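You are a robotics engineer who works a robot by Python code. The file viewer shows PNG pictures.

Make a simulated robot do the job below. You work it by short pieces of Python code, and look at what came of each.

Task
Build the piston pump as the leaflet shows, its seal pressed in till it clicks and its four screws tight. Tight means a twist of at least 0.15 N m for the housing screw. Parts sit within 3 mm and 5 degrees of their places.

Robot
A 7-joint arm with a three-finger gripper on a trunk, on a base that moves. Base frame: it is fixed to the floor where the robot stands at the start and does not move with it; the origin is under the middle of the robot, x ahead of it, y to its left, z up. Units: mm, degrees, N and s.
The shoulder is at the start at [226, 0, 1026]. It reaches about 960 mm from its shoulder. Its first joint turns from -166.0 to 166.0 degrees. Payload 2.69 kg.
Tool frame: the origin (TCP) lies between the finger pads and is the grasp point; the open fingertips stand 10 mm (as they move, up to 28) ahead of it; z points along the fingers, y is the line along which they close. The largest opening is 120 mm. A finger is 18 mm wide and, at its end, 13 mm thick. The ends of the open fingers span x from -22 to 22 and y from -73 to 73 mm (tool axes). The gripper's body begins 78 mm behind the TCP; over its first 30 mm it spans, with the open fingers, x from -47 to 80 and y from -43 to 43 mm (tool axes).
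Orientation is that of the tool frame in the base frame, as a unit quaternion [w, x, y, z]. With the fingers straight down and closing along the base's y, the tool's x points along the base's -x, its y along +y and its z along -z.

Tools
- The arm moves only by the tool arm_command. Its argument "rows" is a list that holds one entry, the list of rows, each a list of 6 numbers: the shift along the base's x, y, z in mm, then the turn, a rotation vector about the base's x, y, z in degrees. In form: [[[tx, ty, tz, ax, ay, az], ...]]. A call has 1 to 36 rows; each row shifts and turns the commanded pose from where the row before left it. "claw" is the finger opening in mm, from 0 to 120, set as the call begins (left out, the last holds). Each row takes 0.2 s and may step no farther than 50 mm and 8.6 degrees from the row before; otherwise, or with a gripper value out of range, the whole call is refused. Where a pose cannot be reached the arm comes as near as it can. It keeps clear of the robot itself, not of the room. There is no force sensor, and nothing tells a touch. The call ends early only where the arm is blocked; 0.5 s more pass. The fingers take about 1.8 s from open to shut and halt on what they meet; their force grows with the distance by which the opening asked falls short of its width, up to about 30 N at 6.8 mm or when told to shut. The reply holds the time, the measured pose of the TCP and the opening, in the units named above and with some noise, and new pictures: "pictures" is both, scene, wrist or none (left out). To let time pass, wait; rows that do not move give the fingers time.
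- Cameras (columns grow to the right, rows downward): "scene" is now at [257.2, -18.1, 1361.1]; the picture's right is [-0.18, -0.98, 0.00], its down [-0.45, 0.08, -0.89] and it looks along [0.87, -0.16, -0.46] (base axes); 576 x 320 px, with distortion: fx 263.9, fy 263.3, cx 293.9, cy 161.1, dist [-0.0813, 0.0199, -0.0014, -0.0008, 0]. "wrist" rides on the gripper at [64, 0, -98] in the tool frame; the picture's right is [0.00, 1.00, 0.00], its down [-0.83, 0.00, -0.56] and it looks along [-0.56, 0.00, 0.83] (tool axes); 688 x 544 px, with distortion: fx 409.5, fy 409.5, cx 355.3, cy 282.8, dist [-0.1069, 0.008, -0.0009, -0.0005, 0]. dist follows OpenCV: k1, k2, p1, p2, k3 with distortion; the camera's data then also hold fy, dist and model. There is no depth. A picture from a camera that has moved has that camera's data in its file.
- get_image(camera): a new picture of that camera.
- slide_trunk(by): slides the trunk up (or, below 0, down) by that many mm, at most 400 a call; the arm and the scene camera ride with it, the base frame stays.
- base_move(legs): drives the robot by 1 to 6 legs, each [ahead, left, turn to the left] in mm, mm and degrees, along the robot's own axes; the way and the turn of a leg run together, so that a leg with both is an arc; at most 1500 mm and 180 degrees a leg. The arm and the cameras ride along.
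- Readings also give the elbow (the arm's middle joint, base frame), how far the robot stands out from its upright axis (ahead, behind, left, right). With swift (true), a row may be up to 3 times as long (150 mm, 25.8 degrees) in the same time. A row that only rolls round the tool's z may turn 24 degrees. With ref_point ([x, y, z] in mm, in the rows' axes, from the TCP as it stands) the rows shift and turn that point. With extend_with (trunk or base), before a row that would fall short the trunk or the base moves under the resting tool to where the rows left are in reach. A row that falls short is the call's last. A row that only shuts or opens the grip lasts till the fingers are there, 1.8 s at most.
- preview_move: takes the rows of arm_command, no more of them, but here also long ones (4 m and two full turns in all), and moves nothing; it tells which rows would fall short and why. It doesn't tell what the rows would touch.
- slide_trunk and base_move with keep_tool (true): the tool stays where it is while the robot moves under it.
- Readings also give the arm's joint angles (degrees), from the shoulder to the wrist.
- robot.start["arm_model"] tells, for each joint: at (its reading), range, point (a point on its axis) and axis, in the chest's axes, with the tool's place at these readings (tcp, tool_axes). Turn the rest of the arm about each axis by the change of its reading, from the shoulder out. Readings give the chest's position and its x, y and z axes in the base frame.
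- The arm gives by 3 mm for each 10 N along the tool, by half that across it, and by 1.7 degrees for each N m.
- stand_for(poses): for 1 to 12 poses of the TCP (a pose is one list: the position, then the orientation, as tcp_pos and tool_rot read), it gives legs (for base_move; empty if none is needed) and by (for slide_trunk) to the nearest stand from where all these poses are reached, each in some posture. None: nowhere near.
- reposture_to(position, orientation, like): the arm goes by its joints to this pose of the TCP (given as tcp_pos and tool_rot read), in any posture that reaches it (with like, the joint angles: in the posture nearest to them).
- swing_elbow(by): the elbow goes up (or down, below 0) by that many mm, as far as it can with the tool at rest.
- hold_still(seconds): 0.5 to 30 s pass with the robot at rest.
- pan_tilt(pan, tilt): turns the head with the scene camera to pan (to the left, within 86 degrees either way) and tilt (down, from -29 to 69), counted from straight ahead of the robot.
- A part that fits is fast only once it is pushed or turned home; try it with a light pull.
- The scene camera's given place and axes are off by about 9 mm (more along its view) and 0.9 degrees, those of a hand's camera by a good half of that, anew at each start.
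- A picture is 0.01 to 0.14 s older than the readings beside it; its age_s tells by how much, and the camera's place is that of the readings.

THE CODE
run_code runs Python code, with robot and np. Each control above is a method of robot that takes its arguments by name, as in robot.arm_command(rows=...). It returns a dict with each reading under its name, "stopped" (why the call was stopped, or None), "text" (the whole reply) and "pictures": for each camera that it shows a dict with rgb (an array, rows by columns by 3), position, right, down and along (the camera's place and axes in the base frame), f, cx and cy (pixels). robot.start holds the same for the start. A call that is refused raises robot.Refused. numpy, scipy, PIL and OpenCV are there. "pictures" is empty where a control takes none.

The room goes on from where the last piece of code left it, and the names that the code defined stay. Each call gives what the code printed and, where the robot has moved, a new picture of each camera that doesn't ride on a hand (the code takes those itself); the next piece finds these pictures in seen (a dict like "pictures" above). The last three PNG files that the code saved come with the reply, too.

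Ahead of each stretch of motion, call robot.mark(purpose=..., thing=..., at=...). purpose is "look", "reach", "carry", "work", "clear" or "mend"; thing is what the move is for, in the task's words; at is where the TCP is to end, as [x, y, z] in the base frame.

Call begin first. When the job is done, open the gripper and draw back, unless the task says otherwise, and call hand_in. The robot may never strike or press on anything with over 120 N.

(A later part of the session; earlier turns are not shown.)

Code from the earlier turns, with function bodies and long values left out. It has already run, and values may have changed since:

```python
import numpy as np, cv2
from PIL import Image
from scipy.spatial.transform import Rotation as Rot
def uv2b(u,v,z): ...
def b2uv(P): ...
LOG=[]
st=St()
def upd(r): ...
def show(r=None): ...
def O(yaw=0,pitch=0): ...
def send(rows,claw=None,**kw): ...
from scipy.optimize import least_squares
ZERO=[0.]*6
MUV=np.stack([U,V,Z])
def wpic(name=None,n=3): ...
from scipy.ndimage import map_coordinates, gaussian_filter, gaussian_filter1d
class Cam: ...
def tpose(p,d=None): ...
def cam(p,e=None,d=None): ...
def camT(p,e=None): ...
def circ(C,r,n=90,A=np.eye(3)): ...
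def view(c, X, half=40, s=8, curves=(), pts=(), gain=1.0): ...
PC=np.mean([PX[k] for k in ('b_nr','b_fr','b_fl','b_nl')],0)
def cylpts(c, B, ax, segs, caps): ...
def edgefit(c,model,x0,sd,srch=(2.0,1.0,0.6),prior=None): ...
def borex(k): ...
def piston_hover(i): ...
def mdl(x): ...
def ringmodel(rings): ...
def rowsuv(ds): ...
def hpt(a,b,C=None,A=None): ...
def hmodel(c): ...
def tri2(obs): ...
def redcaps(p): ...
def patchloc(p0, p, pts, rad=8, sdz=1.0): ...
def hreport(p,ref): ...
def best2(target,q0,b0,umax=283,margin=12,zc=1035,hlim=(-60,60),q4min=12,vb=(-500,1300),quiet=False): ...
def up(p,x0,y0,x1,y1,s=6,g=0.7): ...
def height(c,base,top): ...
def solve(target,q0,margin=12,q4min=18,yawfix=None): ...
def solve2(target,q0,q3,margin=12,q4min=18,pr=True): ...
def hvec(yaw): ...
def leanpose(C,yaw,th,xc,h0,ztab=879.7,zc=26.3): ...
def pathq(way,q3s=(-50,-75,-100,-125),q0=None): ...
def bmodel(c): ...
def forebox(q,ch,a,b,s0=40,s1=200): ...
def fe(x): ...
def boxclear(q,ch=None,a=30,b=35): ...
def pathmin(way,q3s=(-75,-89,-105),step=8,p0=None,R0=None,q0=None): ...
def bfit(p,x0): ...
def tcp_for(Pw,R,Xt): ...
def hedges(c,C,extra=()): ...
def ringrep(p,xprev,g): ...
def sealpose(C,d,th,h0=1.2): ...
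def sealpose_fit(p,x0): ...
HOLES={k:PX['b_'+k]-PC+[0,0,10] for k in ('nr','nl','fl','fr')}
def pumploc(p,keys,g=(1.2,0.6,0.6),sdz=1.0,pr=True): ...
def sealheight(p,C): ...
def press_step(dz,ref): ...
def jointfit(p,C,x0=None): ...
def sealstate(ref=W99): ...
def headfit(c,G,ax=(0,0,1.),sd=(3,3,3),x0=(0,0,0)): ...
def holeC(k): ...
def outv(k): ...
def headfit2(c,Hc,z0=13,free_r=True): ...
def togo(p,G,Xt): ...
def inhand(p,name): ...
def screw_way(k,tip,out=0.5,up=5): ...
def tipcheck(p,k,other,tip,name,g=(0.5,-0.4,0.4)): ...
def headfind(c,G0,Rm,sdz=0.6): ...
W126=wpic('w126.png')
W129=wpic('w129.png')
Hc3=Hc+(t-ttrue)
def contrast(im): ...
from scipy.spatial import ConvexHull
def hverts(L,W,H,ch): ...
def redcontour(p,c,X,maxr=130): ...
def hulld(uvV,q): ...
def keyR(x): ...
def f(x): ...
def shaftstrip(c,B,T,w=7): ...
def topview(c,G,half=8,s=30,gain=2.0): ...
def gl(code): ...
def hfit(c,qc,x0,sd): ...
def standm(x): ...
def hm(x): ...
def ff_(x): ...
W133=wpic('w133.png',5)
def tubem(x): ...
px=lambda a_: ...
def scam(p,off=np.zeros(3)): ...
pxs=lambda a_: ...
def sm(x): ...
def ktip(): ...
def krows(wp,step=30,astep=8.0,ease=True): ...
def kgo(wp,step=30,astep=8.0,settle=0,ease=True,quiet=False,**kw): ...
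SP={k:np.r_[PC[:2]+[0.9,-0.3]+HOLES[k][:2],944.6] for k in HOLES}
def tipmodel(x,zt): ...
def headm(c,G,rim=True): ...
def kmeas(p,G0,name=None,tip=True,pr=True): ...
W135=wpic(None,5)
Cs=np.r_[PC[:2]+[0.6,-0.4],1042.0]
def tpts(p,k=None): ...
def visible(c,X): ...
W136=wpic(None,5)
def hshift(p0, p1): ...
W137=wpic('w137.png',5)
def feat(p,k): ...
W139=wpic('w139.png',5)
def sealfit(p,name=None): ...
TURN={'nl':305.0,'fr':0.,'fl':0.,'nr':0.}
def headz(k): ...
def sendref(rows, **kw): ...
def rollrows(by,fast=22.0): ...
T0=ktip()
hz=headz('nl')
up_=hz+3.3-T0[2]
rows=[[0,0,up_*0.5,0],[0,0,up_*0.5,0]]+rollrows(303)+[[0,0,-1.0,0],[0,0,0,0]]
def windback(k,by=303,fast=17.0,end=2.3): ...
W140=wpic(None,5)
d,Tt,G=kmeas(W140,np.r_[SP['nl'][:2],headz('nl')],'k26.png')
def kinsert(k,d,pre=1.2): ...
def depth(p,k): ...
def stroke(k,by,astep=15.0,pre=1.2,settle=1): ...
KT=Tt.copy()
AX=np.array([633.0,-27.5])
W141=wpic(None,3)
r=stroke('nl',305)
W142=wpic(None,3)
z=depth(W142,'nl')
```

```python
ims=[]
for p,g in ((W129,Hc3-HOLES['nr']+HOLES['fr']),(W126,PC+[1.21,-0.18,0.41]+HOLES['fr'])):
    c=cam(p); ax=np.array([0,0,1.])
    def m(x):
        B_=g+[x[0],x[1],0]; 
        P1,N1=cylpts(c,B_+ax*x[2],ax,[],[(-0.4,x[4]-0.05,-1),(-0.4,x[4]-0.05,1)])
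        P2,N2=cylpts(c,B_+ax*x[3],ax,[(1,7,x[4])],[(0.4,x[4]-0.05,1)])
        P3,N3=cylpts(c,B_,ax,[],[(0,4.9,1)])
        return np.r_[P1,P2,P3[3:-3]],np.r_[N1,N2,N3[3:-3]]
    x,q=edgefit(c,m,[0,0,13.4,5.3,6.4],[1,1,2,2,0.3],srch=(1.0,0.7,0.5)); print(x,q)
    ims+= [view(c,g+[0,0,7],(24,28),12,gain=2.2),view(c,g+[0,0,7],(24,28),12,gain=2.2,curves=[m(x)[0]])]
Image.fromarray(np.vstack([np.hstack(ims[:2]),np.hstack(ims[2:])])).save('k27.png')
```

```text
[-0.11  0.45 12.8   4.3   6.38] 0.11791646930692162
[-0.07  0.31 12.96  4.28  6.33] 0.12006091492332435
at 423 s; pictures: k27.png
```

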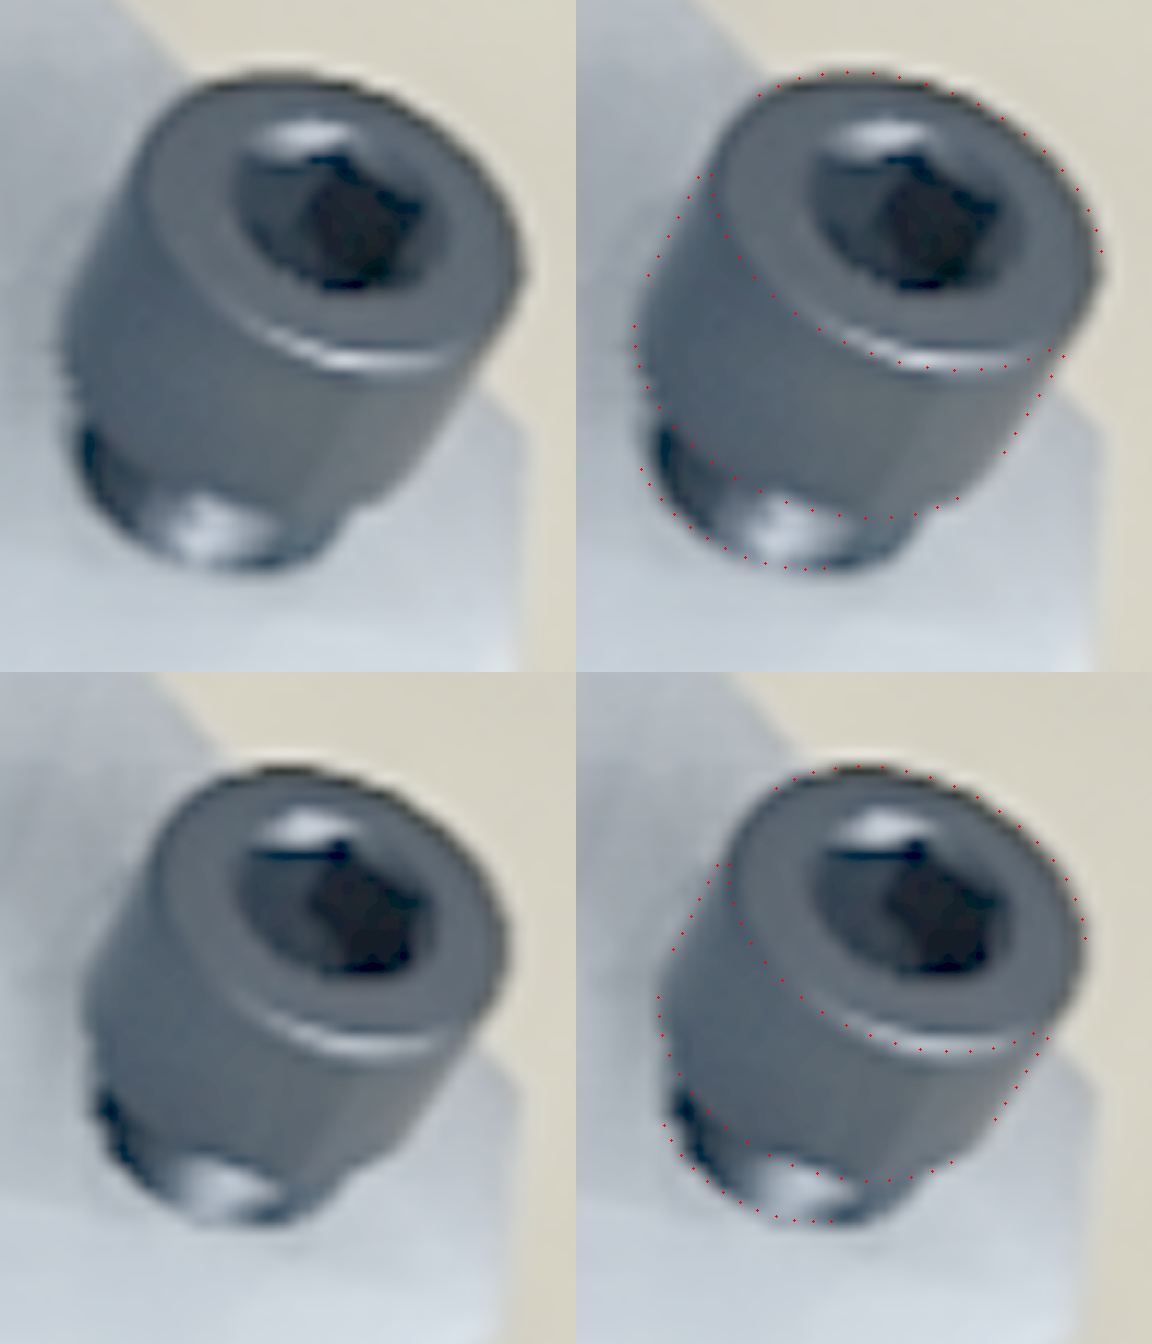

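```python
def recycle(k,name=None,by=303):
    global KT
    windback(k,by)
    p=wpic(None,4); d,Tt,G=kmeas(p,np.r_[SP[k][:2],headz(k)],name)
    assert np.linalg.norm(d[:2])<2.0 and np.linalg.norm(Tt-KT)<1.0
    KT=Tt.copy()
    kinsert(k,d); p2=wpic(None,3); z=depth(p2,k)
    assert z<headz(k)-3.2
    return p,p2
recycle('nl','k28.png')
r=stroke('nl',305); W143=wpic(None,3); z=depth(W143,'nl')
```

```text
t 428.0 yaw 85.5 q7 -136.8 w 15.6 err [-0.37 -0.08  1.02] None
tip in tool [-17.61  -0.45] 0.07 head [632.09 -27.22 942.28] 0.2 head-tip [-0.29  0.66 -2.71]
  nl turn 610: tip z seal 937.78 reading 937.60 cmd 936.08 | expected seat 937.63 | w 15.6
t 434.0 yaw -219.5 q7 153.2 w 15.6 err [-0.52  0.13  0.78] [ 0.37  0.5  -0.08] None
  nl turn 915: tip z seal 936.48 reading 936.00 cmd 935.02 | expected seat 936.57 | w 15.6
at 434 s; pictures: scene, k28.png
```

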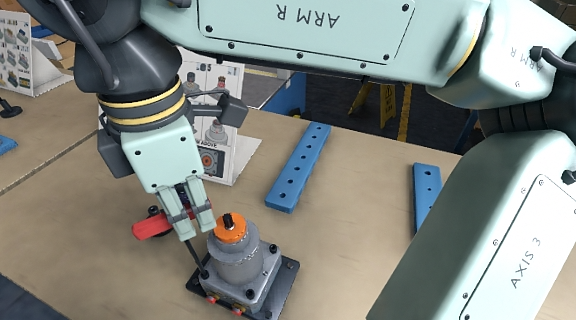

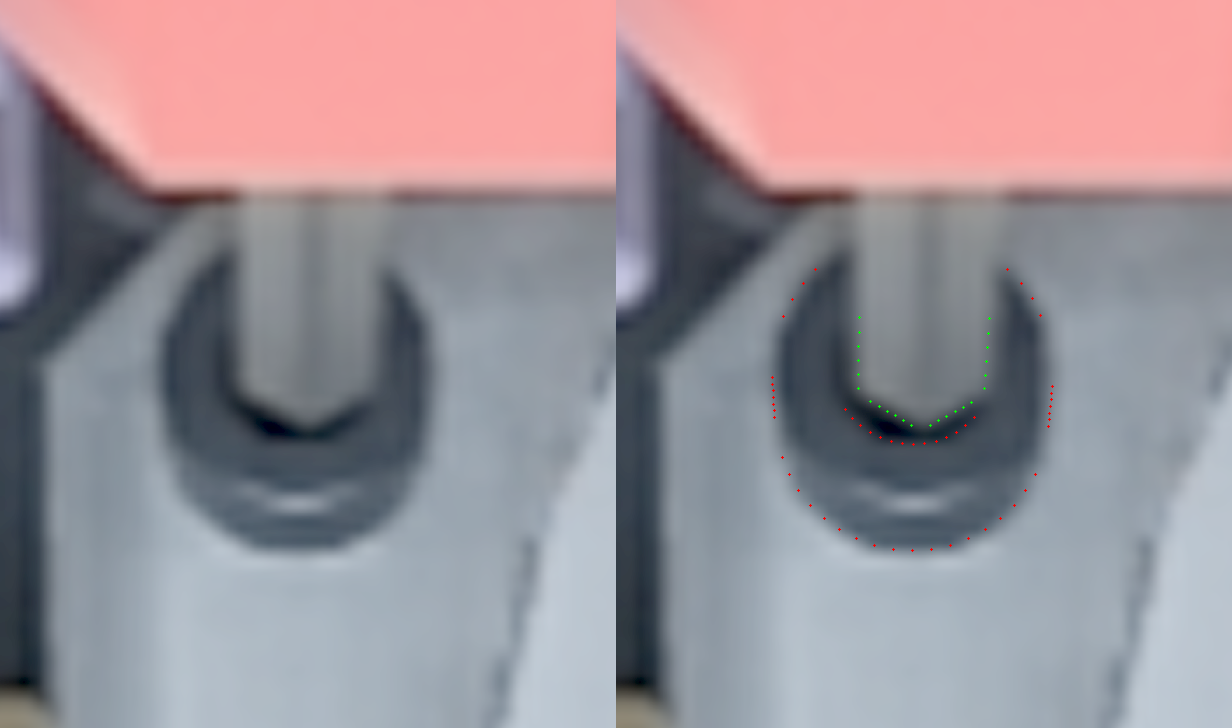

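```python
KTm=KT.copy(); KT=np.array([-18.3,0.3,157.9])
def kmeas(p,G0,name=None,tip=True,pr=True):
    cT=camT(p); c=cam(p); t,Rm=tpose(p)
    if tip: xt,qt=edgefit(cT,lambda x:tipmodel(x,KT[2]),KTm[:2],[1,1],srch=(1.4,1.0,0.7))
    else: xt,qt=KTm[:2],0
    xh,qh=edgefit(c,lambda x:headm(c,G0+[x[0],x[1],0]),[0,0],[3,3],srch=(1.8,1.2,0.8,0.7))
    G=G0+[xh[0],xh[1],0]; Tt=np.r_[xt,KT[2]]; Tw=t+Rm@Tt
    if pr: print('tip in tool',xt,round(qt,2),'head',G,round(qh,2),'head-tip',G-Tw)
    if name:
        a=view(c,Tw,(22,26),14,gain=1.8); b=view(c,Tw,(22,26),14,gain=1.8,curves=[headm(c,G)[0],t+tipmodel(xt,KT[2])[0]@Rm.T])
        Image.fromarray(np.hstack([a,b])).save(name)
    kmeas.q=(qt,qh)
    return G-Tw,Tt,G
def recycle(k,name=None,by=303):
    global KTm
    windback(k,by)
    p=wpic(None,4); d,Tt,G=kmeas(p,np.r_[SP[k][:2],headz(k)],name); recycle.last=(p,d,Tt)
    assert np.linalg.norm(d[:2])<2.2 and np.linalg.norm(Tt-KTm)<1.2 and max(kmeas.q)<0.33
    KTm=Tt.copy()
    kinsert(k,d); p2=wpic(None,3); z=depth(p2,k)
    assert z<headz(k)-3.2
    return p,p2
pa,pb=recycle('nl','k29.png'); print('handle',hshift(W135,pa))
r=stroke('nl',235); W144=wpic('w144.png',3); z=depth(W144,'nl')
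```

```text
t 438.9 yaw 83.5 q7 -134.9 w 15.6 err [-0.94  1.   -0.72] None
tip in tool [-17.32  -0.32] 0.13 head [632.27 -27.53 941.22] 0.27 head-tip [-0.35  0.82 -1.75]
  nl turn 915: tip z seal 936.68 reading 936.08 cmd 935.02 | expected seat 936.57 | w 15.6
handle [ 0.16 -1.29 -1.17  0.2 ]
t 443.7 yaw -151.5 q7 90.6 w 15.6 err [-1.08  0.86  0.89] [-0.22  0.29 -0.  ] None
  nl turn 1150: tip z seal nan reading 935.22 cmd 934.21 | expected seat 935.76 | w 15.6
at 444 s; pictures: scene, k29.png, w144.png
```

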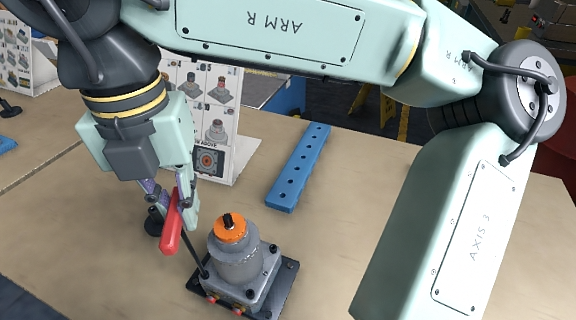

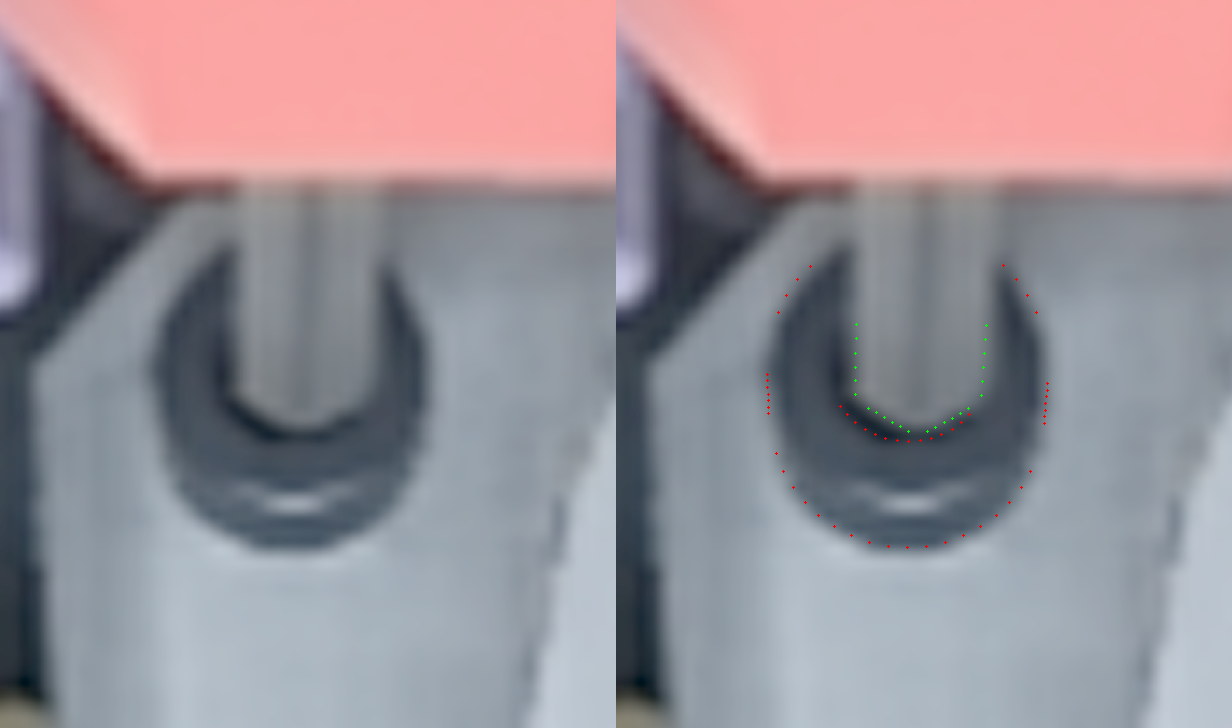

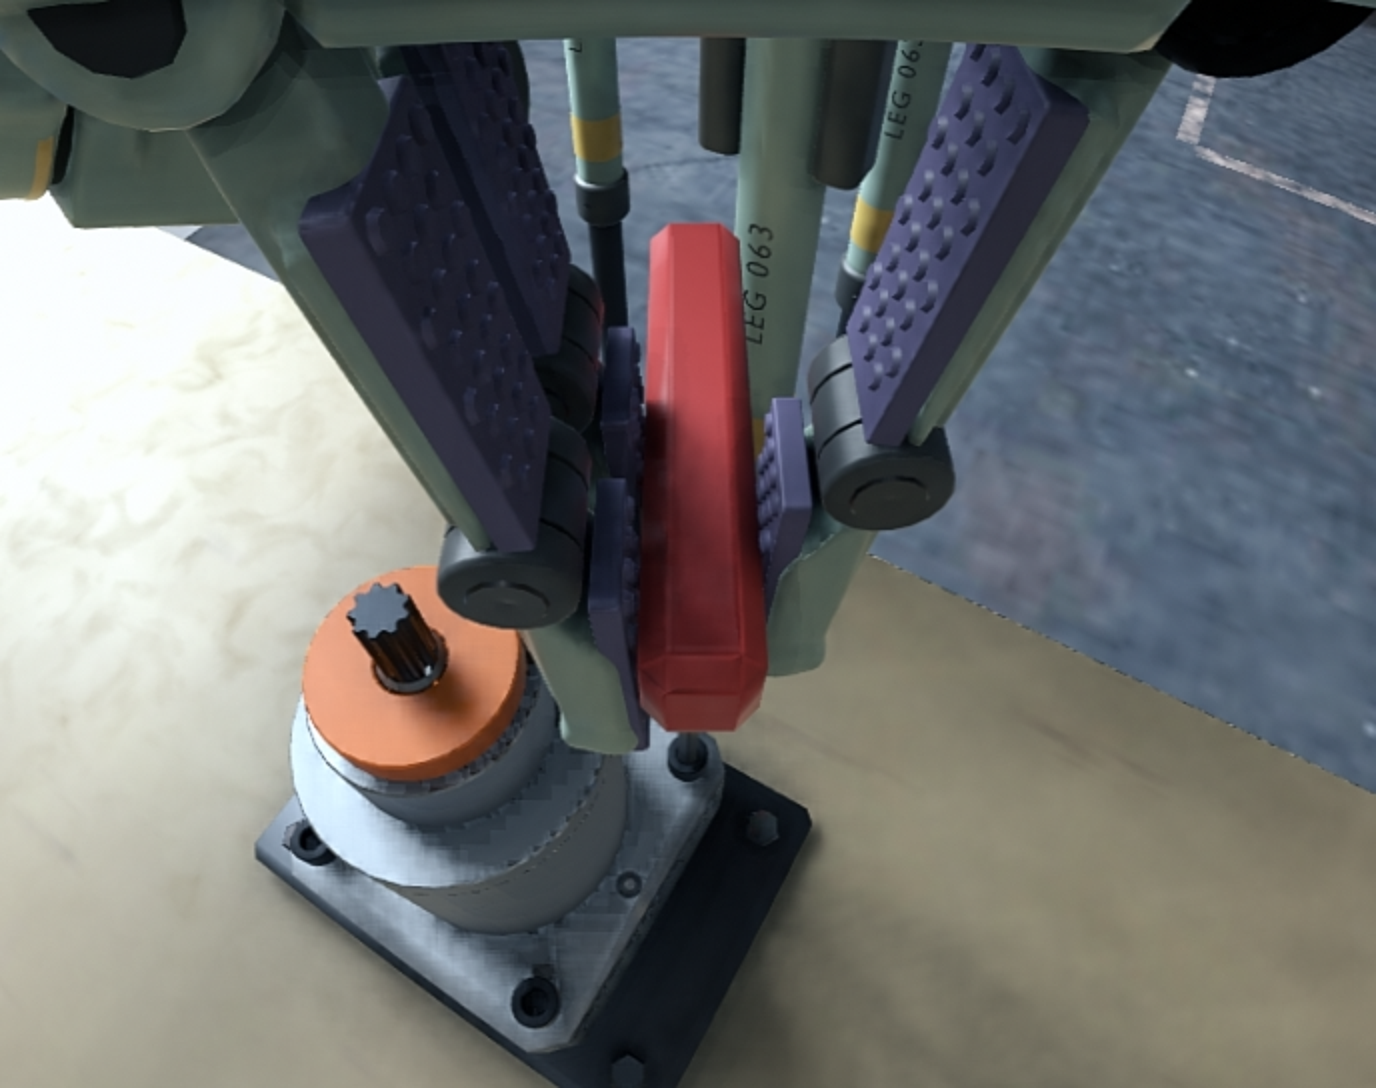

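```python
def hangle(p):
    f_=p['rgb'][::-1,::-1].astype(np.float32); sR=(f_[...,0]-0.5*(f_[...,1]+f_[...,2]))/(f_.sum(2)/3+20); cT=camT(p); o=[]
    for rows_r,z_ in ((range(124,146),-5.5),(range(326,338),-5.5)):
        cs_=[]
        for y in rows_r:
            s_=sR[y,300:400]; m=s_>0.3; lab=np.cumsum(np.r_[0,m[1:]!=m[:-1]]); best=max((np.sum(lab==l),l) for l in set(lab[m]))[1] if m.any() else None
            if best is None: continue
            ii=np.where(lab==best)[0]; a,b=ii[0],ii[-1]
            if a<2 or b>97: continue
            xa=a-(s_[a]-0.3)/(s_[a]-s_[a-1]); xb=b+(s_[b]-0.3)/(s_[b]-s_[b+1]); cs_.append((300+(xa+xb)/2,y))
        cx_,cy_=np.median(cs_,0); o.append(cT.on(np.array([687-cx_,543-cy_]),z_))
    return np.degrees(np.arctan2(o[0][1]-o[1][1],o[1][0]-o[0][0])),o[0][1],o[1][1]
for p in (W133,W135,W137,W139,W142,W143,W144): print(np.round(hangle(p),2))
def creep(k,by,n,stop=1.5):
    a0=hangle(W133)[0]
    for i in range(n):
        stroke(k,by,astep=8.2,settle=0) if False else None
        TURN[k]+=by; y=st.kyaw
        rows=krows([(np.r_[AX,headz(k)-6.2],y-by)],astep=8.3,ease=False); r=send(rows); st.kyaw=y-by
        p=wpic(None,1); h=hangle(p); tw=np.degrees((st.R*st.cR.inv()).as_rotvec())[2]
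        print('t %.1f turn %.0f q7 %.0f w %.1f handle lag %.2f (%.2f %.2f) wrist lag %.2f z err %.1f'%(r['t'],TURN[k],st.q[6],p['w'],h[0]-a0,h[1],h[2],tw,b2uv(st.p-st.cp)[2]))
        if p['w']>16.4 or h[0]-a0>stop or r['stopped']: return p,True
    return p,False
p,seated=creep('nl',24,3)
```

```text
[-0.06 -0.05  0.03]
[ 1.51 -0.09 -2.  ]
[-0.23 -0.47 -0.18]
[-0.09  0.18  0.3 ]
[-0.09  0.24  0.35]
[-0.04  0.23  0.29]
[0.06 0.19 0.12]
t 444.7 turn 1174 q7 113 w 15.6 handle lag 0.51 (0.63 0.07) wrist lag 0.16 z err 2.3
t 445.7 turn 1198 q7 136 w 15.6 handle lag 0.10 (0.27 0.22) wrist lag 0.15 z err 0.8
t 446.7 turn 1222 q7 157 w 15.6 handle lag -0.02 (0.16 0.26) wrist lag 0.22 z err 1.2
at 447 s; pictures: scene
```

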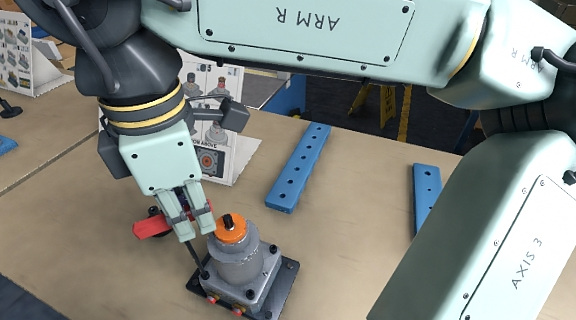

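```python
def creep(k,by,n,stop=1.3):
    for i in range(n):
        if st.q[6]+by>166: return None,False
        TURN[k]+=by; y=st.kyaw
        rows=krows([(np.r_[AX,max(headz(k),938.9)-6.0],y-by)],astep=8.3,ease=False); r=send(rows); st.kyaw=y-by
        p=wpic(None,1); h=hangle(p); tw=np.degrees((st.R*st.cR.inv()).as_rotvec())[2]
        print('t %.1f turn %.0f q7 %.0f w %.1f handle %.2f (far %.2f near %.2f) wrist lag %.2f z err %.1f'%(r['t'],TURN[k],st.q[6],p['w'],h[0],h[1],h[2],tw,b2uv(st.p-st.cp)[2]))
        if p['w']>16.4 or h[1]>stop or r['stopped']: return p,True
    return p,False
pa,pb=recycle('nl','k30.png')
p,seated=creep('nl',24,12); print(seated)
if p is not None: Image.fromarray(p['rgb'][::-1,::-1]).resize((1376,1088),Image.BICUBIC).save('w145.png')
```

```text
t 451.6 yaw 79.5 q7 -129.4 w 15.6 err [-2.64  0.77 -0.86] None
tip in tool [-17.72   0.11] 0.22 head [631.04 -27.26 940.16] 0.17 head-tip [-0.78  0.9  -1.49]
  nl turn 1222: tip z seal 935.55 reading 934.48 cmd 933.96 | expected seat 935.51 | w 15.6
t 453.5 turn 1246 q7 -111 w 15.6 handle -1.53 (far -0.14 near 1.79) wrist lag 0.27 z err 1.3
t 454.4 turn 1270 q7 -87 w 15.6 handle -0.21 (far -0.17 near 0.10) wrist lag 0.04 z err 0.9
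t 455.4 turn 1294 q7 -63 w 15.6 handle -0.09 (far -0.15 near -0.04) wrist lag 0.29 z err 1.1
t 456.5 turn 1318 q7 -38 w 15.6 handle -0.12 (far -0.31 near -0.15) wrist lag 0.26 z err 0.6
t 457.6 turn 1342 q7 -15 w 15.6 handle -0.04 (far -0.07 near -0.01) wrist lag 0.44 z err 0.7
t 458.7 turn 1366 q7 8 w 15.6 handle 0.68 (far 1.02 near 0.17) wrist lag 0.20 z err 0.5
t 459.8 turn 1390 q7 31 w 15.6 handle 4.56 (far 5.88 near 0.12) wrist lag 0.28 z err 1.1
True
at 460 s; pictures: scene, k30.png, w145.png
```

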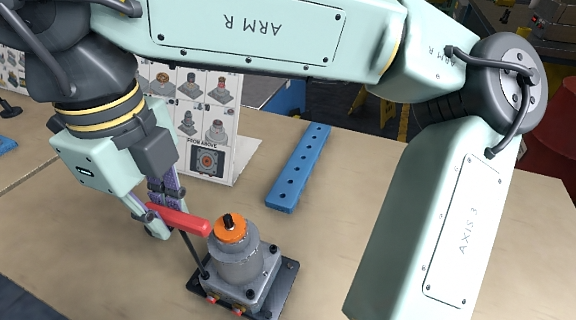

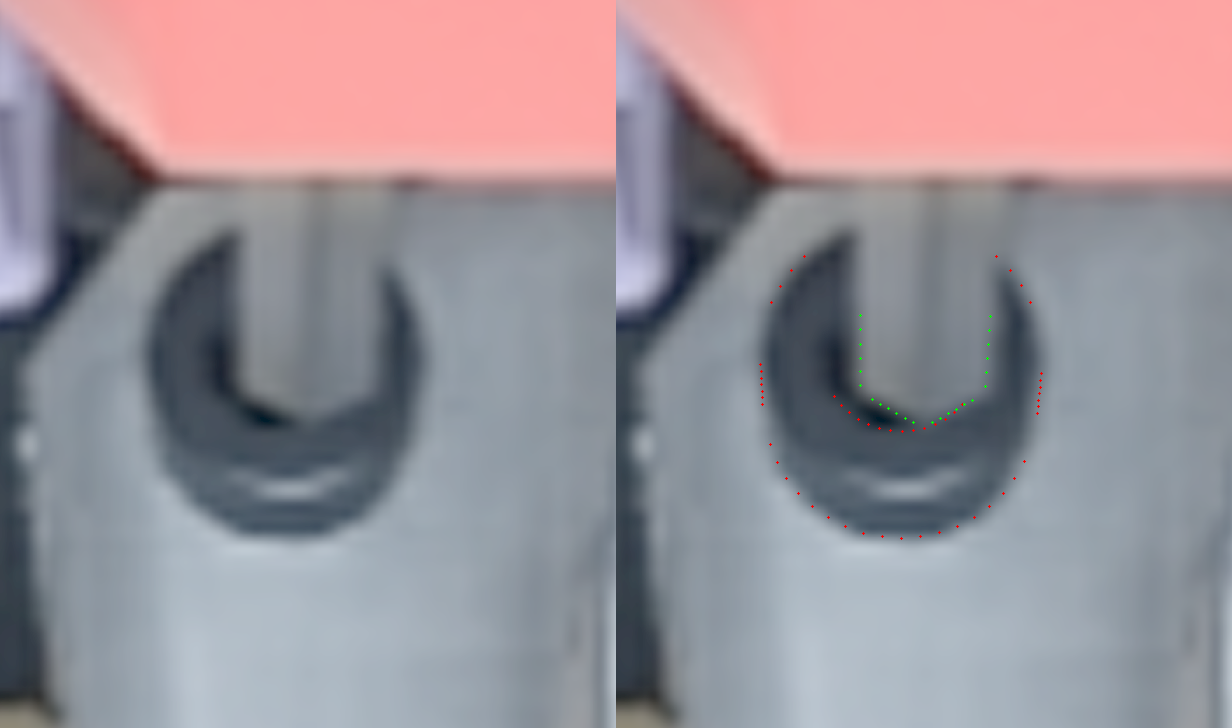

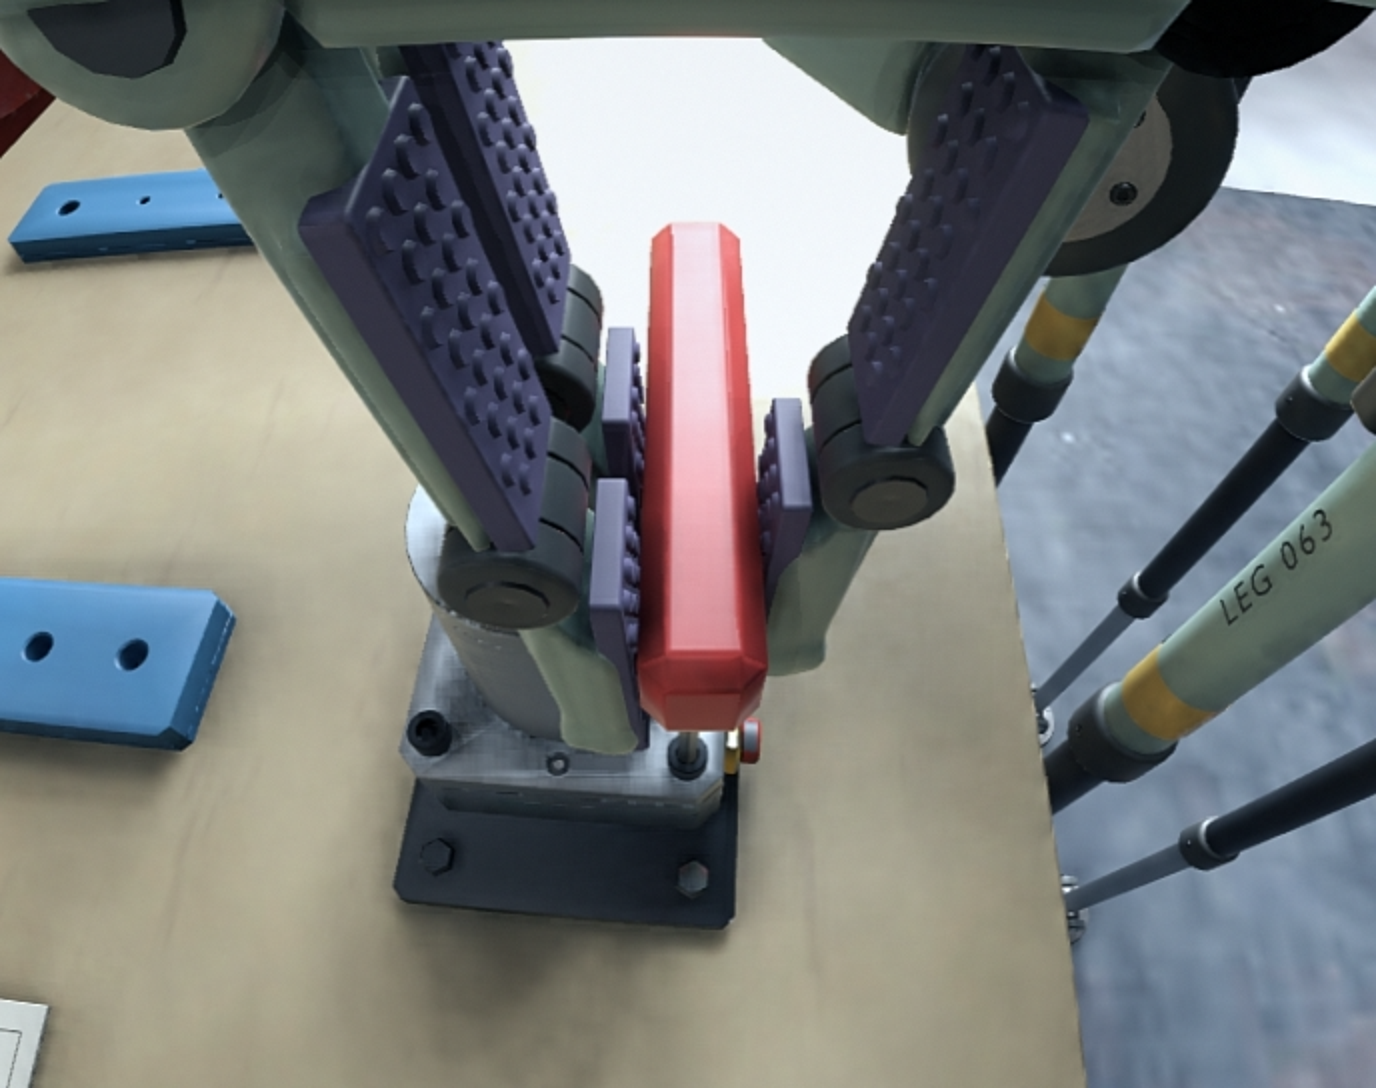

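```python
def hangle(p):
    f_=p['rgb'][::-1,::-1].astype(np.float32); sR=(f_[...,0]-0.5*(f_[...,1]+f_[...,2]))/(f_.sum(2)/3+20); cT=camT(p); o=[]
    for rows_r,xa_,xb_ in ((range(123,133),295,385),(range(328,338),312,395)):
        cs_=[]
        for y in rows_r:
            s_=sR[y,xa_:xb_]; ii=np.where(s_>0.22)[0]
            if len(ii)<4: continue
            a,b=ii[0],ii[-1]
            if a<1 or b>len(s_)-2: continue
            xa=a-(s_[a]-0.22)/(s_[a]-s_[a-1]); xb=b+(s_[b]-0.22)/(s_[b]-s_[b+1]); cs_.append((xa_+(xa+xb)/2,y))
        if not cs_: o.append(np.full(3,np.nan)); continue
        cx_,cy_=np.median(cs_,0); o.append(cT.on(np.array([687-cx_,543-cy_]),-5.5))
    return np.degrees(np.arctan2(o[0][1]-o[1][1],o[1][0]-o[0][0])),o[0][1],o[1][1]
print(np.round([hangle(x) for x in LOG[-9:]],2))
p,seated=creep('nl',24,5); print(seated)
if p is not None: Image.fromarray(p['rgb'][::-1,::-1]).resize((1376,1088),Image.BICUBIC).save('w146.png')
```

```text
[[-0.03  0.08  0.12]
 [-0.06  0.05  0.13]
 [-0.22 -0.09  0.21]
 [-0.19 -0.16  0.09]
 [-0.1  -0.14 -0.01]
 [-0.18 -0.36 -0.12]
 [-0.06 -0.08  0.  ]
 [ 0.04  0.23  0.18]
 [-0.06  0.06  0.13]]
t 460.8 turn 1414 q7 54 w 15.6 handle -0.09 (far 0.05 near 0.16) wrist lag 0.17 z err 0.4
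t 461.8 turn 1438 q7 76 w 15.6 handle nan (far nan near 0.17) wrist lag 0.20 z err -0.0
t 462.7 turn 1462 q7 99 w 15.6 handle 0.11 (far 0.26 near 0.11) wrist lag 0.01 z err 1.2
t 463.7 turn 1486 q7 121 w 15.6 handle 0.56 (far 0.73 near -0.01) wrist lag 0.87 z err 1.1
t 464.7 turn 1510 q7 143 w 16.5 handle 1.54 (far 1.62 near -0.44) wrist lag 1.42 z err 1.2
True
at 465 s; pictures: scene, w146.png
```

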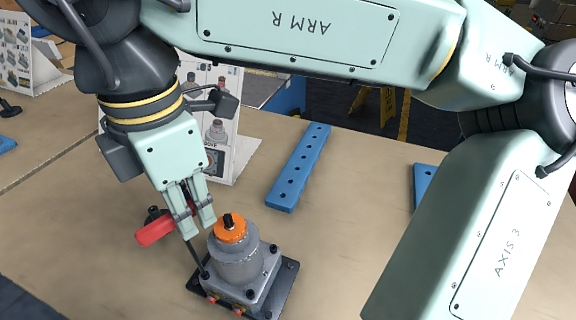

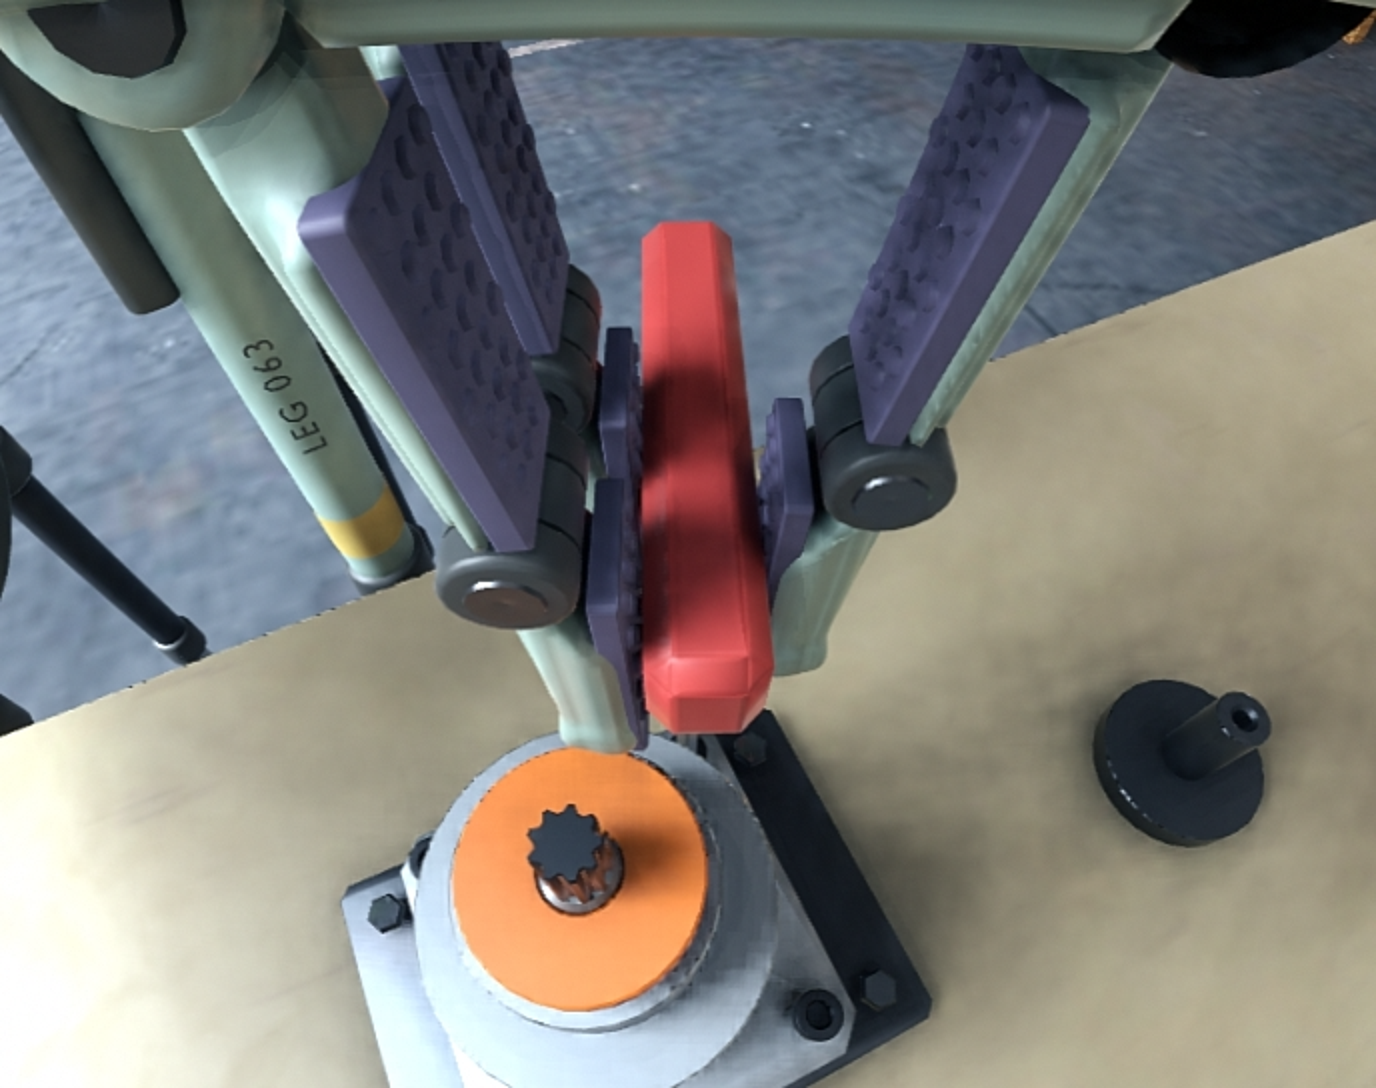

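```python
WT={'nl':1.42}
def around(k0,k1,sgn,y1,zend,r=62.0,zc=953.5):
    c0=np.r_[Cs[:2],0]; a0=np.degrees(np.arctan2(*(SP[k0]-c0)[1::-1])); a1=np.degrees(np.arctan2(*(SP[k1]-c0)[1::-1]))
    da=(a1-a0)%360 if sgn>0 else -((a0-a1)%360)
    n=max(int(abs(da)/18),2); y0=st.kyaw; wp=[]
    for i in range(1,n):
        a=np.radians(a0+da*i/n); wp.append((np.r_[c0[:2]+r*np.array([np.cos(a),np.sin(a)]),zc],y0+(y1-y0)*i/n))
    return wp+[(np.r_[SP[k1][:2]+[0.3,-0.2],zend],y1)]
def unload(k,back=4.0,zup=None):
    T0=ktip(); hz=939.3
    return kgo([(T0+[0,0,1.0],st.kyaw+back)],astep=8,ease=False,quiet=True)
robot.mark(purpose='carry',thing='hex key',at=list(map(float,uv2b(*tcp_for(SP['fr']+[0,0,3],O(39),KT)))))
T0=ktip(); y=st.kyaw
rows=krows([(T0+[0,0,1.0],y+4)],ease=False); r=send(rows); st.kyaw=y+4
r=kgo([(np.r_[T0[:2],948.0],st.kyaw)],step=6)
p=wpic(None,2); print('w',p['w'],hangle(p))
wp=around('nl','fr',-1,39.0,948.0)
rows=krows(wp,step=25,astep=12); print(len(rows),robot.preview_move(rows=[rows])['text'])
r=kgo(wp,step=25,astep=12,settle=2,swift=True)
W147=wpic('w147.png',4); d,Tt,G=kmeas(W147,np.r_[SP['fr'][:2],headz('fr')],'k31.png'); print(st.r["joints allow a turn about the tool's z of"]); depth(W147,'fr')
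```

```text
t 466.3 tip cmd [633.  -27.5 948. ] yaw -204.5 w 15.6 q7 140.6 err [-0.46  0.74  0.7 ] [ 0.24  0.09 -0.04] None
w 15.6 (np.float64(0.17730873738539898), np.float64(0.4537931141594318), np.float64(0.21783613184771466))
22 every row is in reach
t 471.3 tip cmd [ 712.49 -111.3   948.  ] yaw 39.0 w 15.6 q7 -113.3 err [-0.69 -0.44 -1.5 ] [-0.1   0.21  0.04] None
tip in tool [-18.29  -0.44] 0.14 head [ 711.57 -111.38  944.4 ] 0.18 head-tip [-0.78  0.62 -2.96]
[300.0, -60.0]
  fr turn 0: tip z seal nan reading 946.44 cmd 948.00 | expected seat 939.75 | w 15.6
at 471 s; pictures: scene, w147.png, k31.png
```

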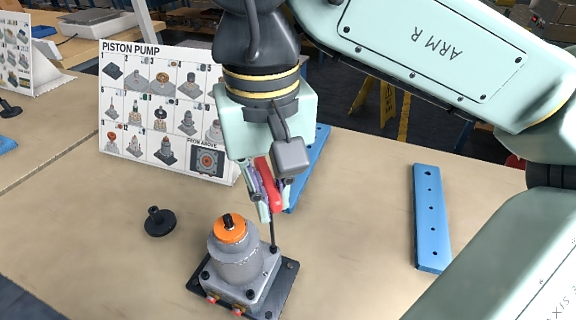

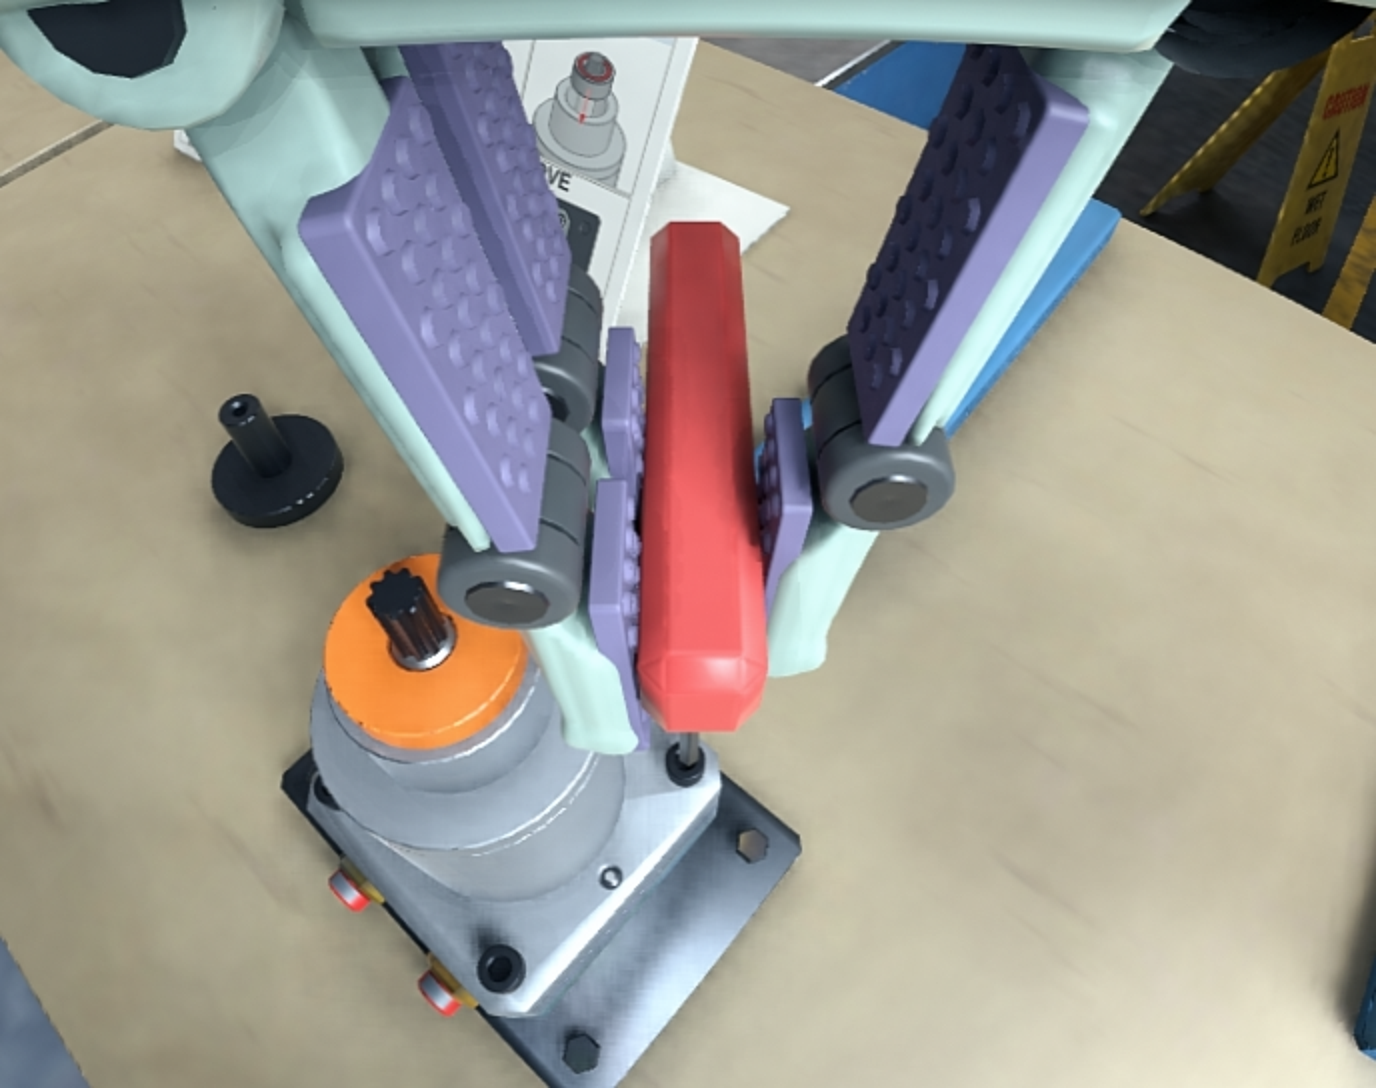

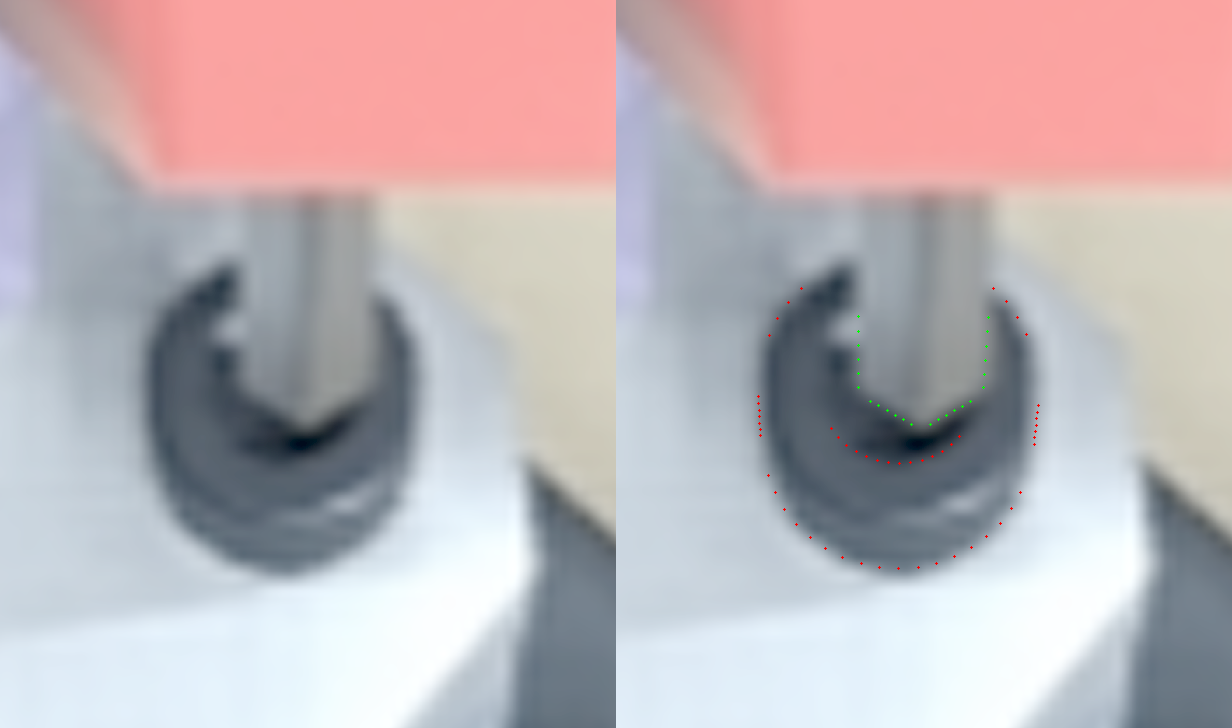

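```python
def sealfit(p,name=None):
    c=cam(p); f_=p['rgb'].astype(np.float32); sO=(f_[...,0]-f_[...,2])/(f_.sum(2)/3+20); sO=cv2.GaussianBlur(sO,(0,0),0.6)
    C0=Cs.copy(); th=np.radians(np.arange(0,360,4)); e=np.c_[np.cos(th),np.sin(th),0*th]
    x=np.zeros(3)
    def hull(x): return c.proj(np.r_[circ(C0+x-[0,0,0.5],22,120)[:-1],circ(C0+x-[0,0,8.5],22,120)[:-1]])
    for span in (7,3):
        Hh_=hull(x); hv=Hh_[ConvexHull(Hh_).vertices]; cen=hv.mean(0); hv=hv[::max(len(hv)//90,1)]
        nrm=np.roll(hv,-1,0)-np.roll(hv,1,0); nrm=np.c_[nrm[:,1],-nrm[:,0]]; nrm/=np.linalg.norm(nrm,axis=1)[:,None]; nrm*=np.sign(((hv-cen)*nrm).sum(1))[:,None]
        o=np.linspace(-span,span,41); uv=hv[:,None]+o[None,:,None]*nrm[:,None]; I=map_coordinates(sO,[uv[...,1],uv[...,0]],order=1); pts=[]
        for i_ in range(len(hv)):
            f2=(np.array([687,543])-hv[i_])*2
            if (425<f2[0]<660 and f2[1]<765) or (660<=f2[0]<790 and f2[1]<745) or (790<=f2[0]<975 and f2[1]<690) or f2[1]>1075: continue
            a,b=I[i_,:4].mean(),I[i_,-4:].mean()
            if a>0.5 and b<0.35:
                j=np.where(I[i_]<(a+b)/2)[0][0]
                if j<1: continue
                fr=(I[i_,j-1]-(a+b)/2)/(I[i_,j-1]-I[i_,j]); pts.append(uv[i_,j-1]+(uv[i_,j]-uv[i_,j-1])*fr)
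        pts=np.array(pts)
        s_=least_squares(lambda x:hulld(hull(x),pts),x,loss='soft_l1',f_scale=0.2); x=s_.x
    return x,len(pts),np.median(np.abs(s_.fun))
for p in (W135,W136,W139,W142,W143,W144,W147): print(sealfit(p)); depth(p,'fr')
```

```text
(array([ 1.12,  0.31, -0.24]), 121, np.float64(0.17033084680855026))
  fr turn 0: tip z seal 946.79 reading 946.61 cmd 946.10 | expected seat 939.75 | w 15.6
(array([ 0.  ,  0.19, -0.38]), 121, np.float64(0.1993292626162173))
  fr turn 0: tip z seal 940.11 reading 939.48 cmd 939.60 | expected seat 939.75 | w 15.6
(array([ 0.18,  0.83, -0.88]), 118, np.float64(0.1387209736326156))
  fr turn 0: tip z seal 938.70 reading 939.21 cmd 936.30 | expected seat 939.75 | w 15.6
(array([ 0.1 ,  0.31, -0.42]), 121, np.float64(0.11094499518236489))
  fr turn 0: tip z seal 937.76 reading 937.87 cmd 936.08 | expected seat 939.75 | w 15.6
(array([-0.02,  0.09, -0.69]), 121, np.float64(0.12891371861493894))
  fr turn 0: tip z seal 936.60 reading 936.00 cmd 935.02 | expected seat 939.75 | w 15.6
(array([ 0.03,  0.1 , -1.09]), 39, np.float64(0.13090020188644758))
  fr turn 0: tip z seal 935.97 reading 935.22 cmd 934.21 | expected seat 939.75 | w 15.6
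(array([-0.32,  0.38, -0.35]), 60, np.float64(0.09588668421005764))
  fr turn 0: tip z seal 947.70 reading 946.44 cmd 948.00 | expected seat 939.75 | w 15.6
at 471 s; pictures: none, as the robot has not moved
```

```python
k='fr'; KTm=Tt.copy(); AX=np.array([712.4,-111.2])
robot.mark(purpose='work',thing='housing screw',at=list(map(float,uv2b(*tcp_for(SP[k]-[0,0,10],O(st.kyaw),KT)))))
kinsert(k,d); W148=wpic(None,3); z=depth(W148,k); _=kmeas(W148,np.r_[SP[k][:2],headz(k)],'k32.png',tip=False)
assert z<headz(k)-3.2
rows=krows([(np.r_[AX,937.3],st.kyaw-283)],astep=15); print(robot.preview_move(rows=[rows])['text'])
r=stroke(k,283); W149=wpic(None,3); z=depth(W149,k); print(st.r["joints allow a turn about the tool's z of"])
```

```text
fr turn 0: tip z seal 939.49 reading 938.62 cmd 938.20 | expected seat 939.75 | w 15.6
tip in tool [-18.29  -0.44] 0 head [ 711.33 -111.12  944.4 ] 0.19 head-tip [-0.16 -0.09  5.76]
every row is in reach
t 476.7 yaw -244.0 q7 152.7 w 15.6 err [-0.94  0.81  1.88] [0.31 0.1  0.11] None
  fr turn 283: tip z seal nan reading 939.20 cmd 937.22 | expected seat 938.77 | w 15.6
[20.0, -340.0]
at 477 s; pictures: scene, k32.png
```

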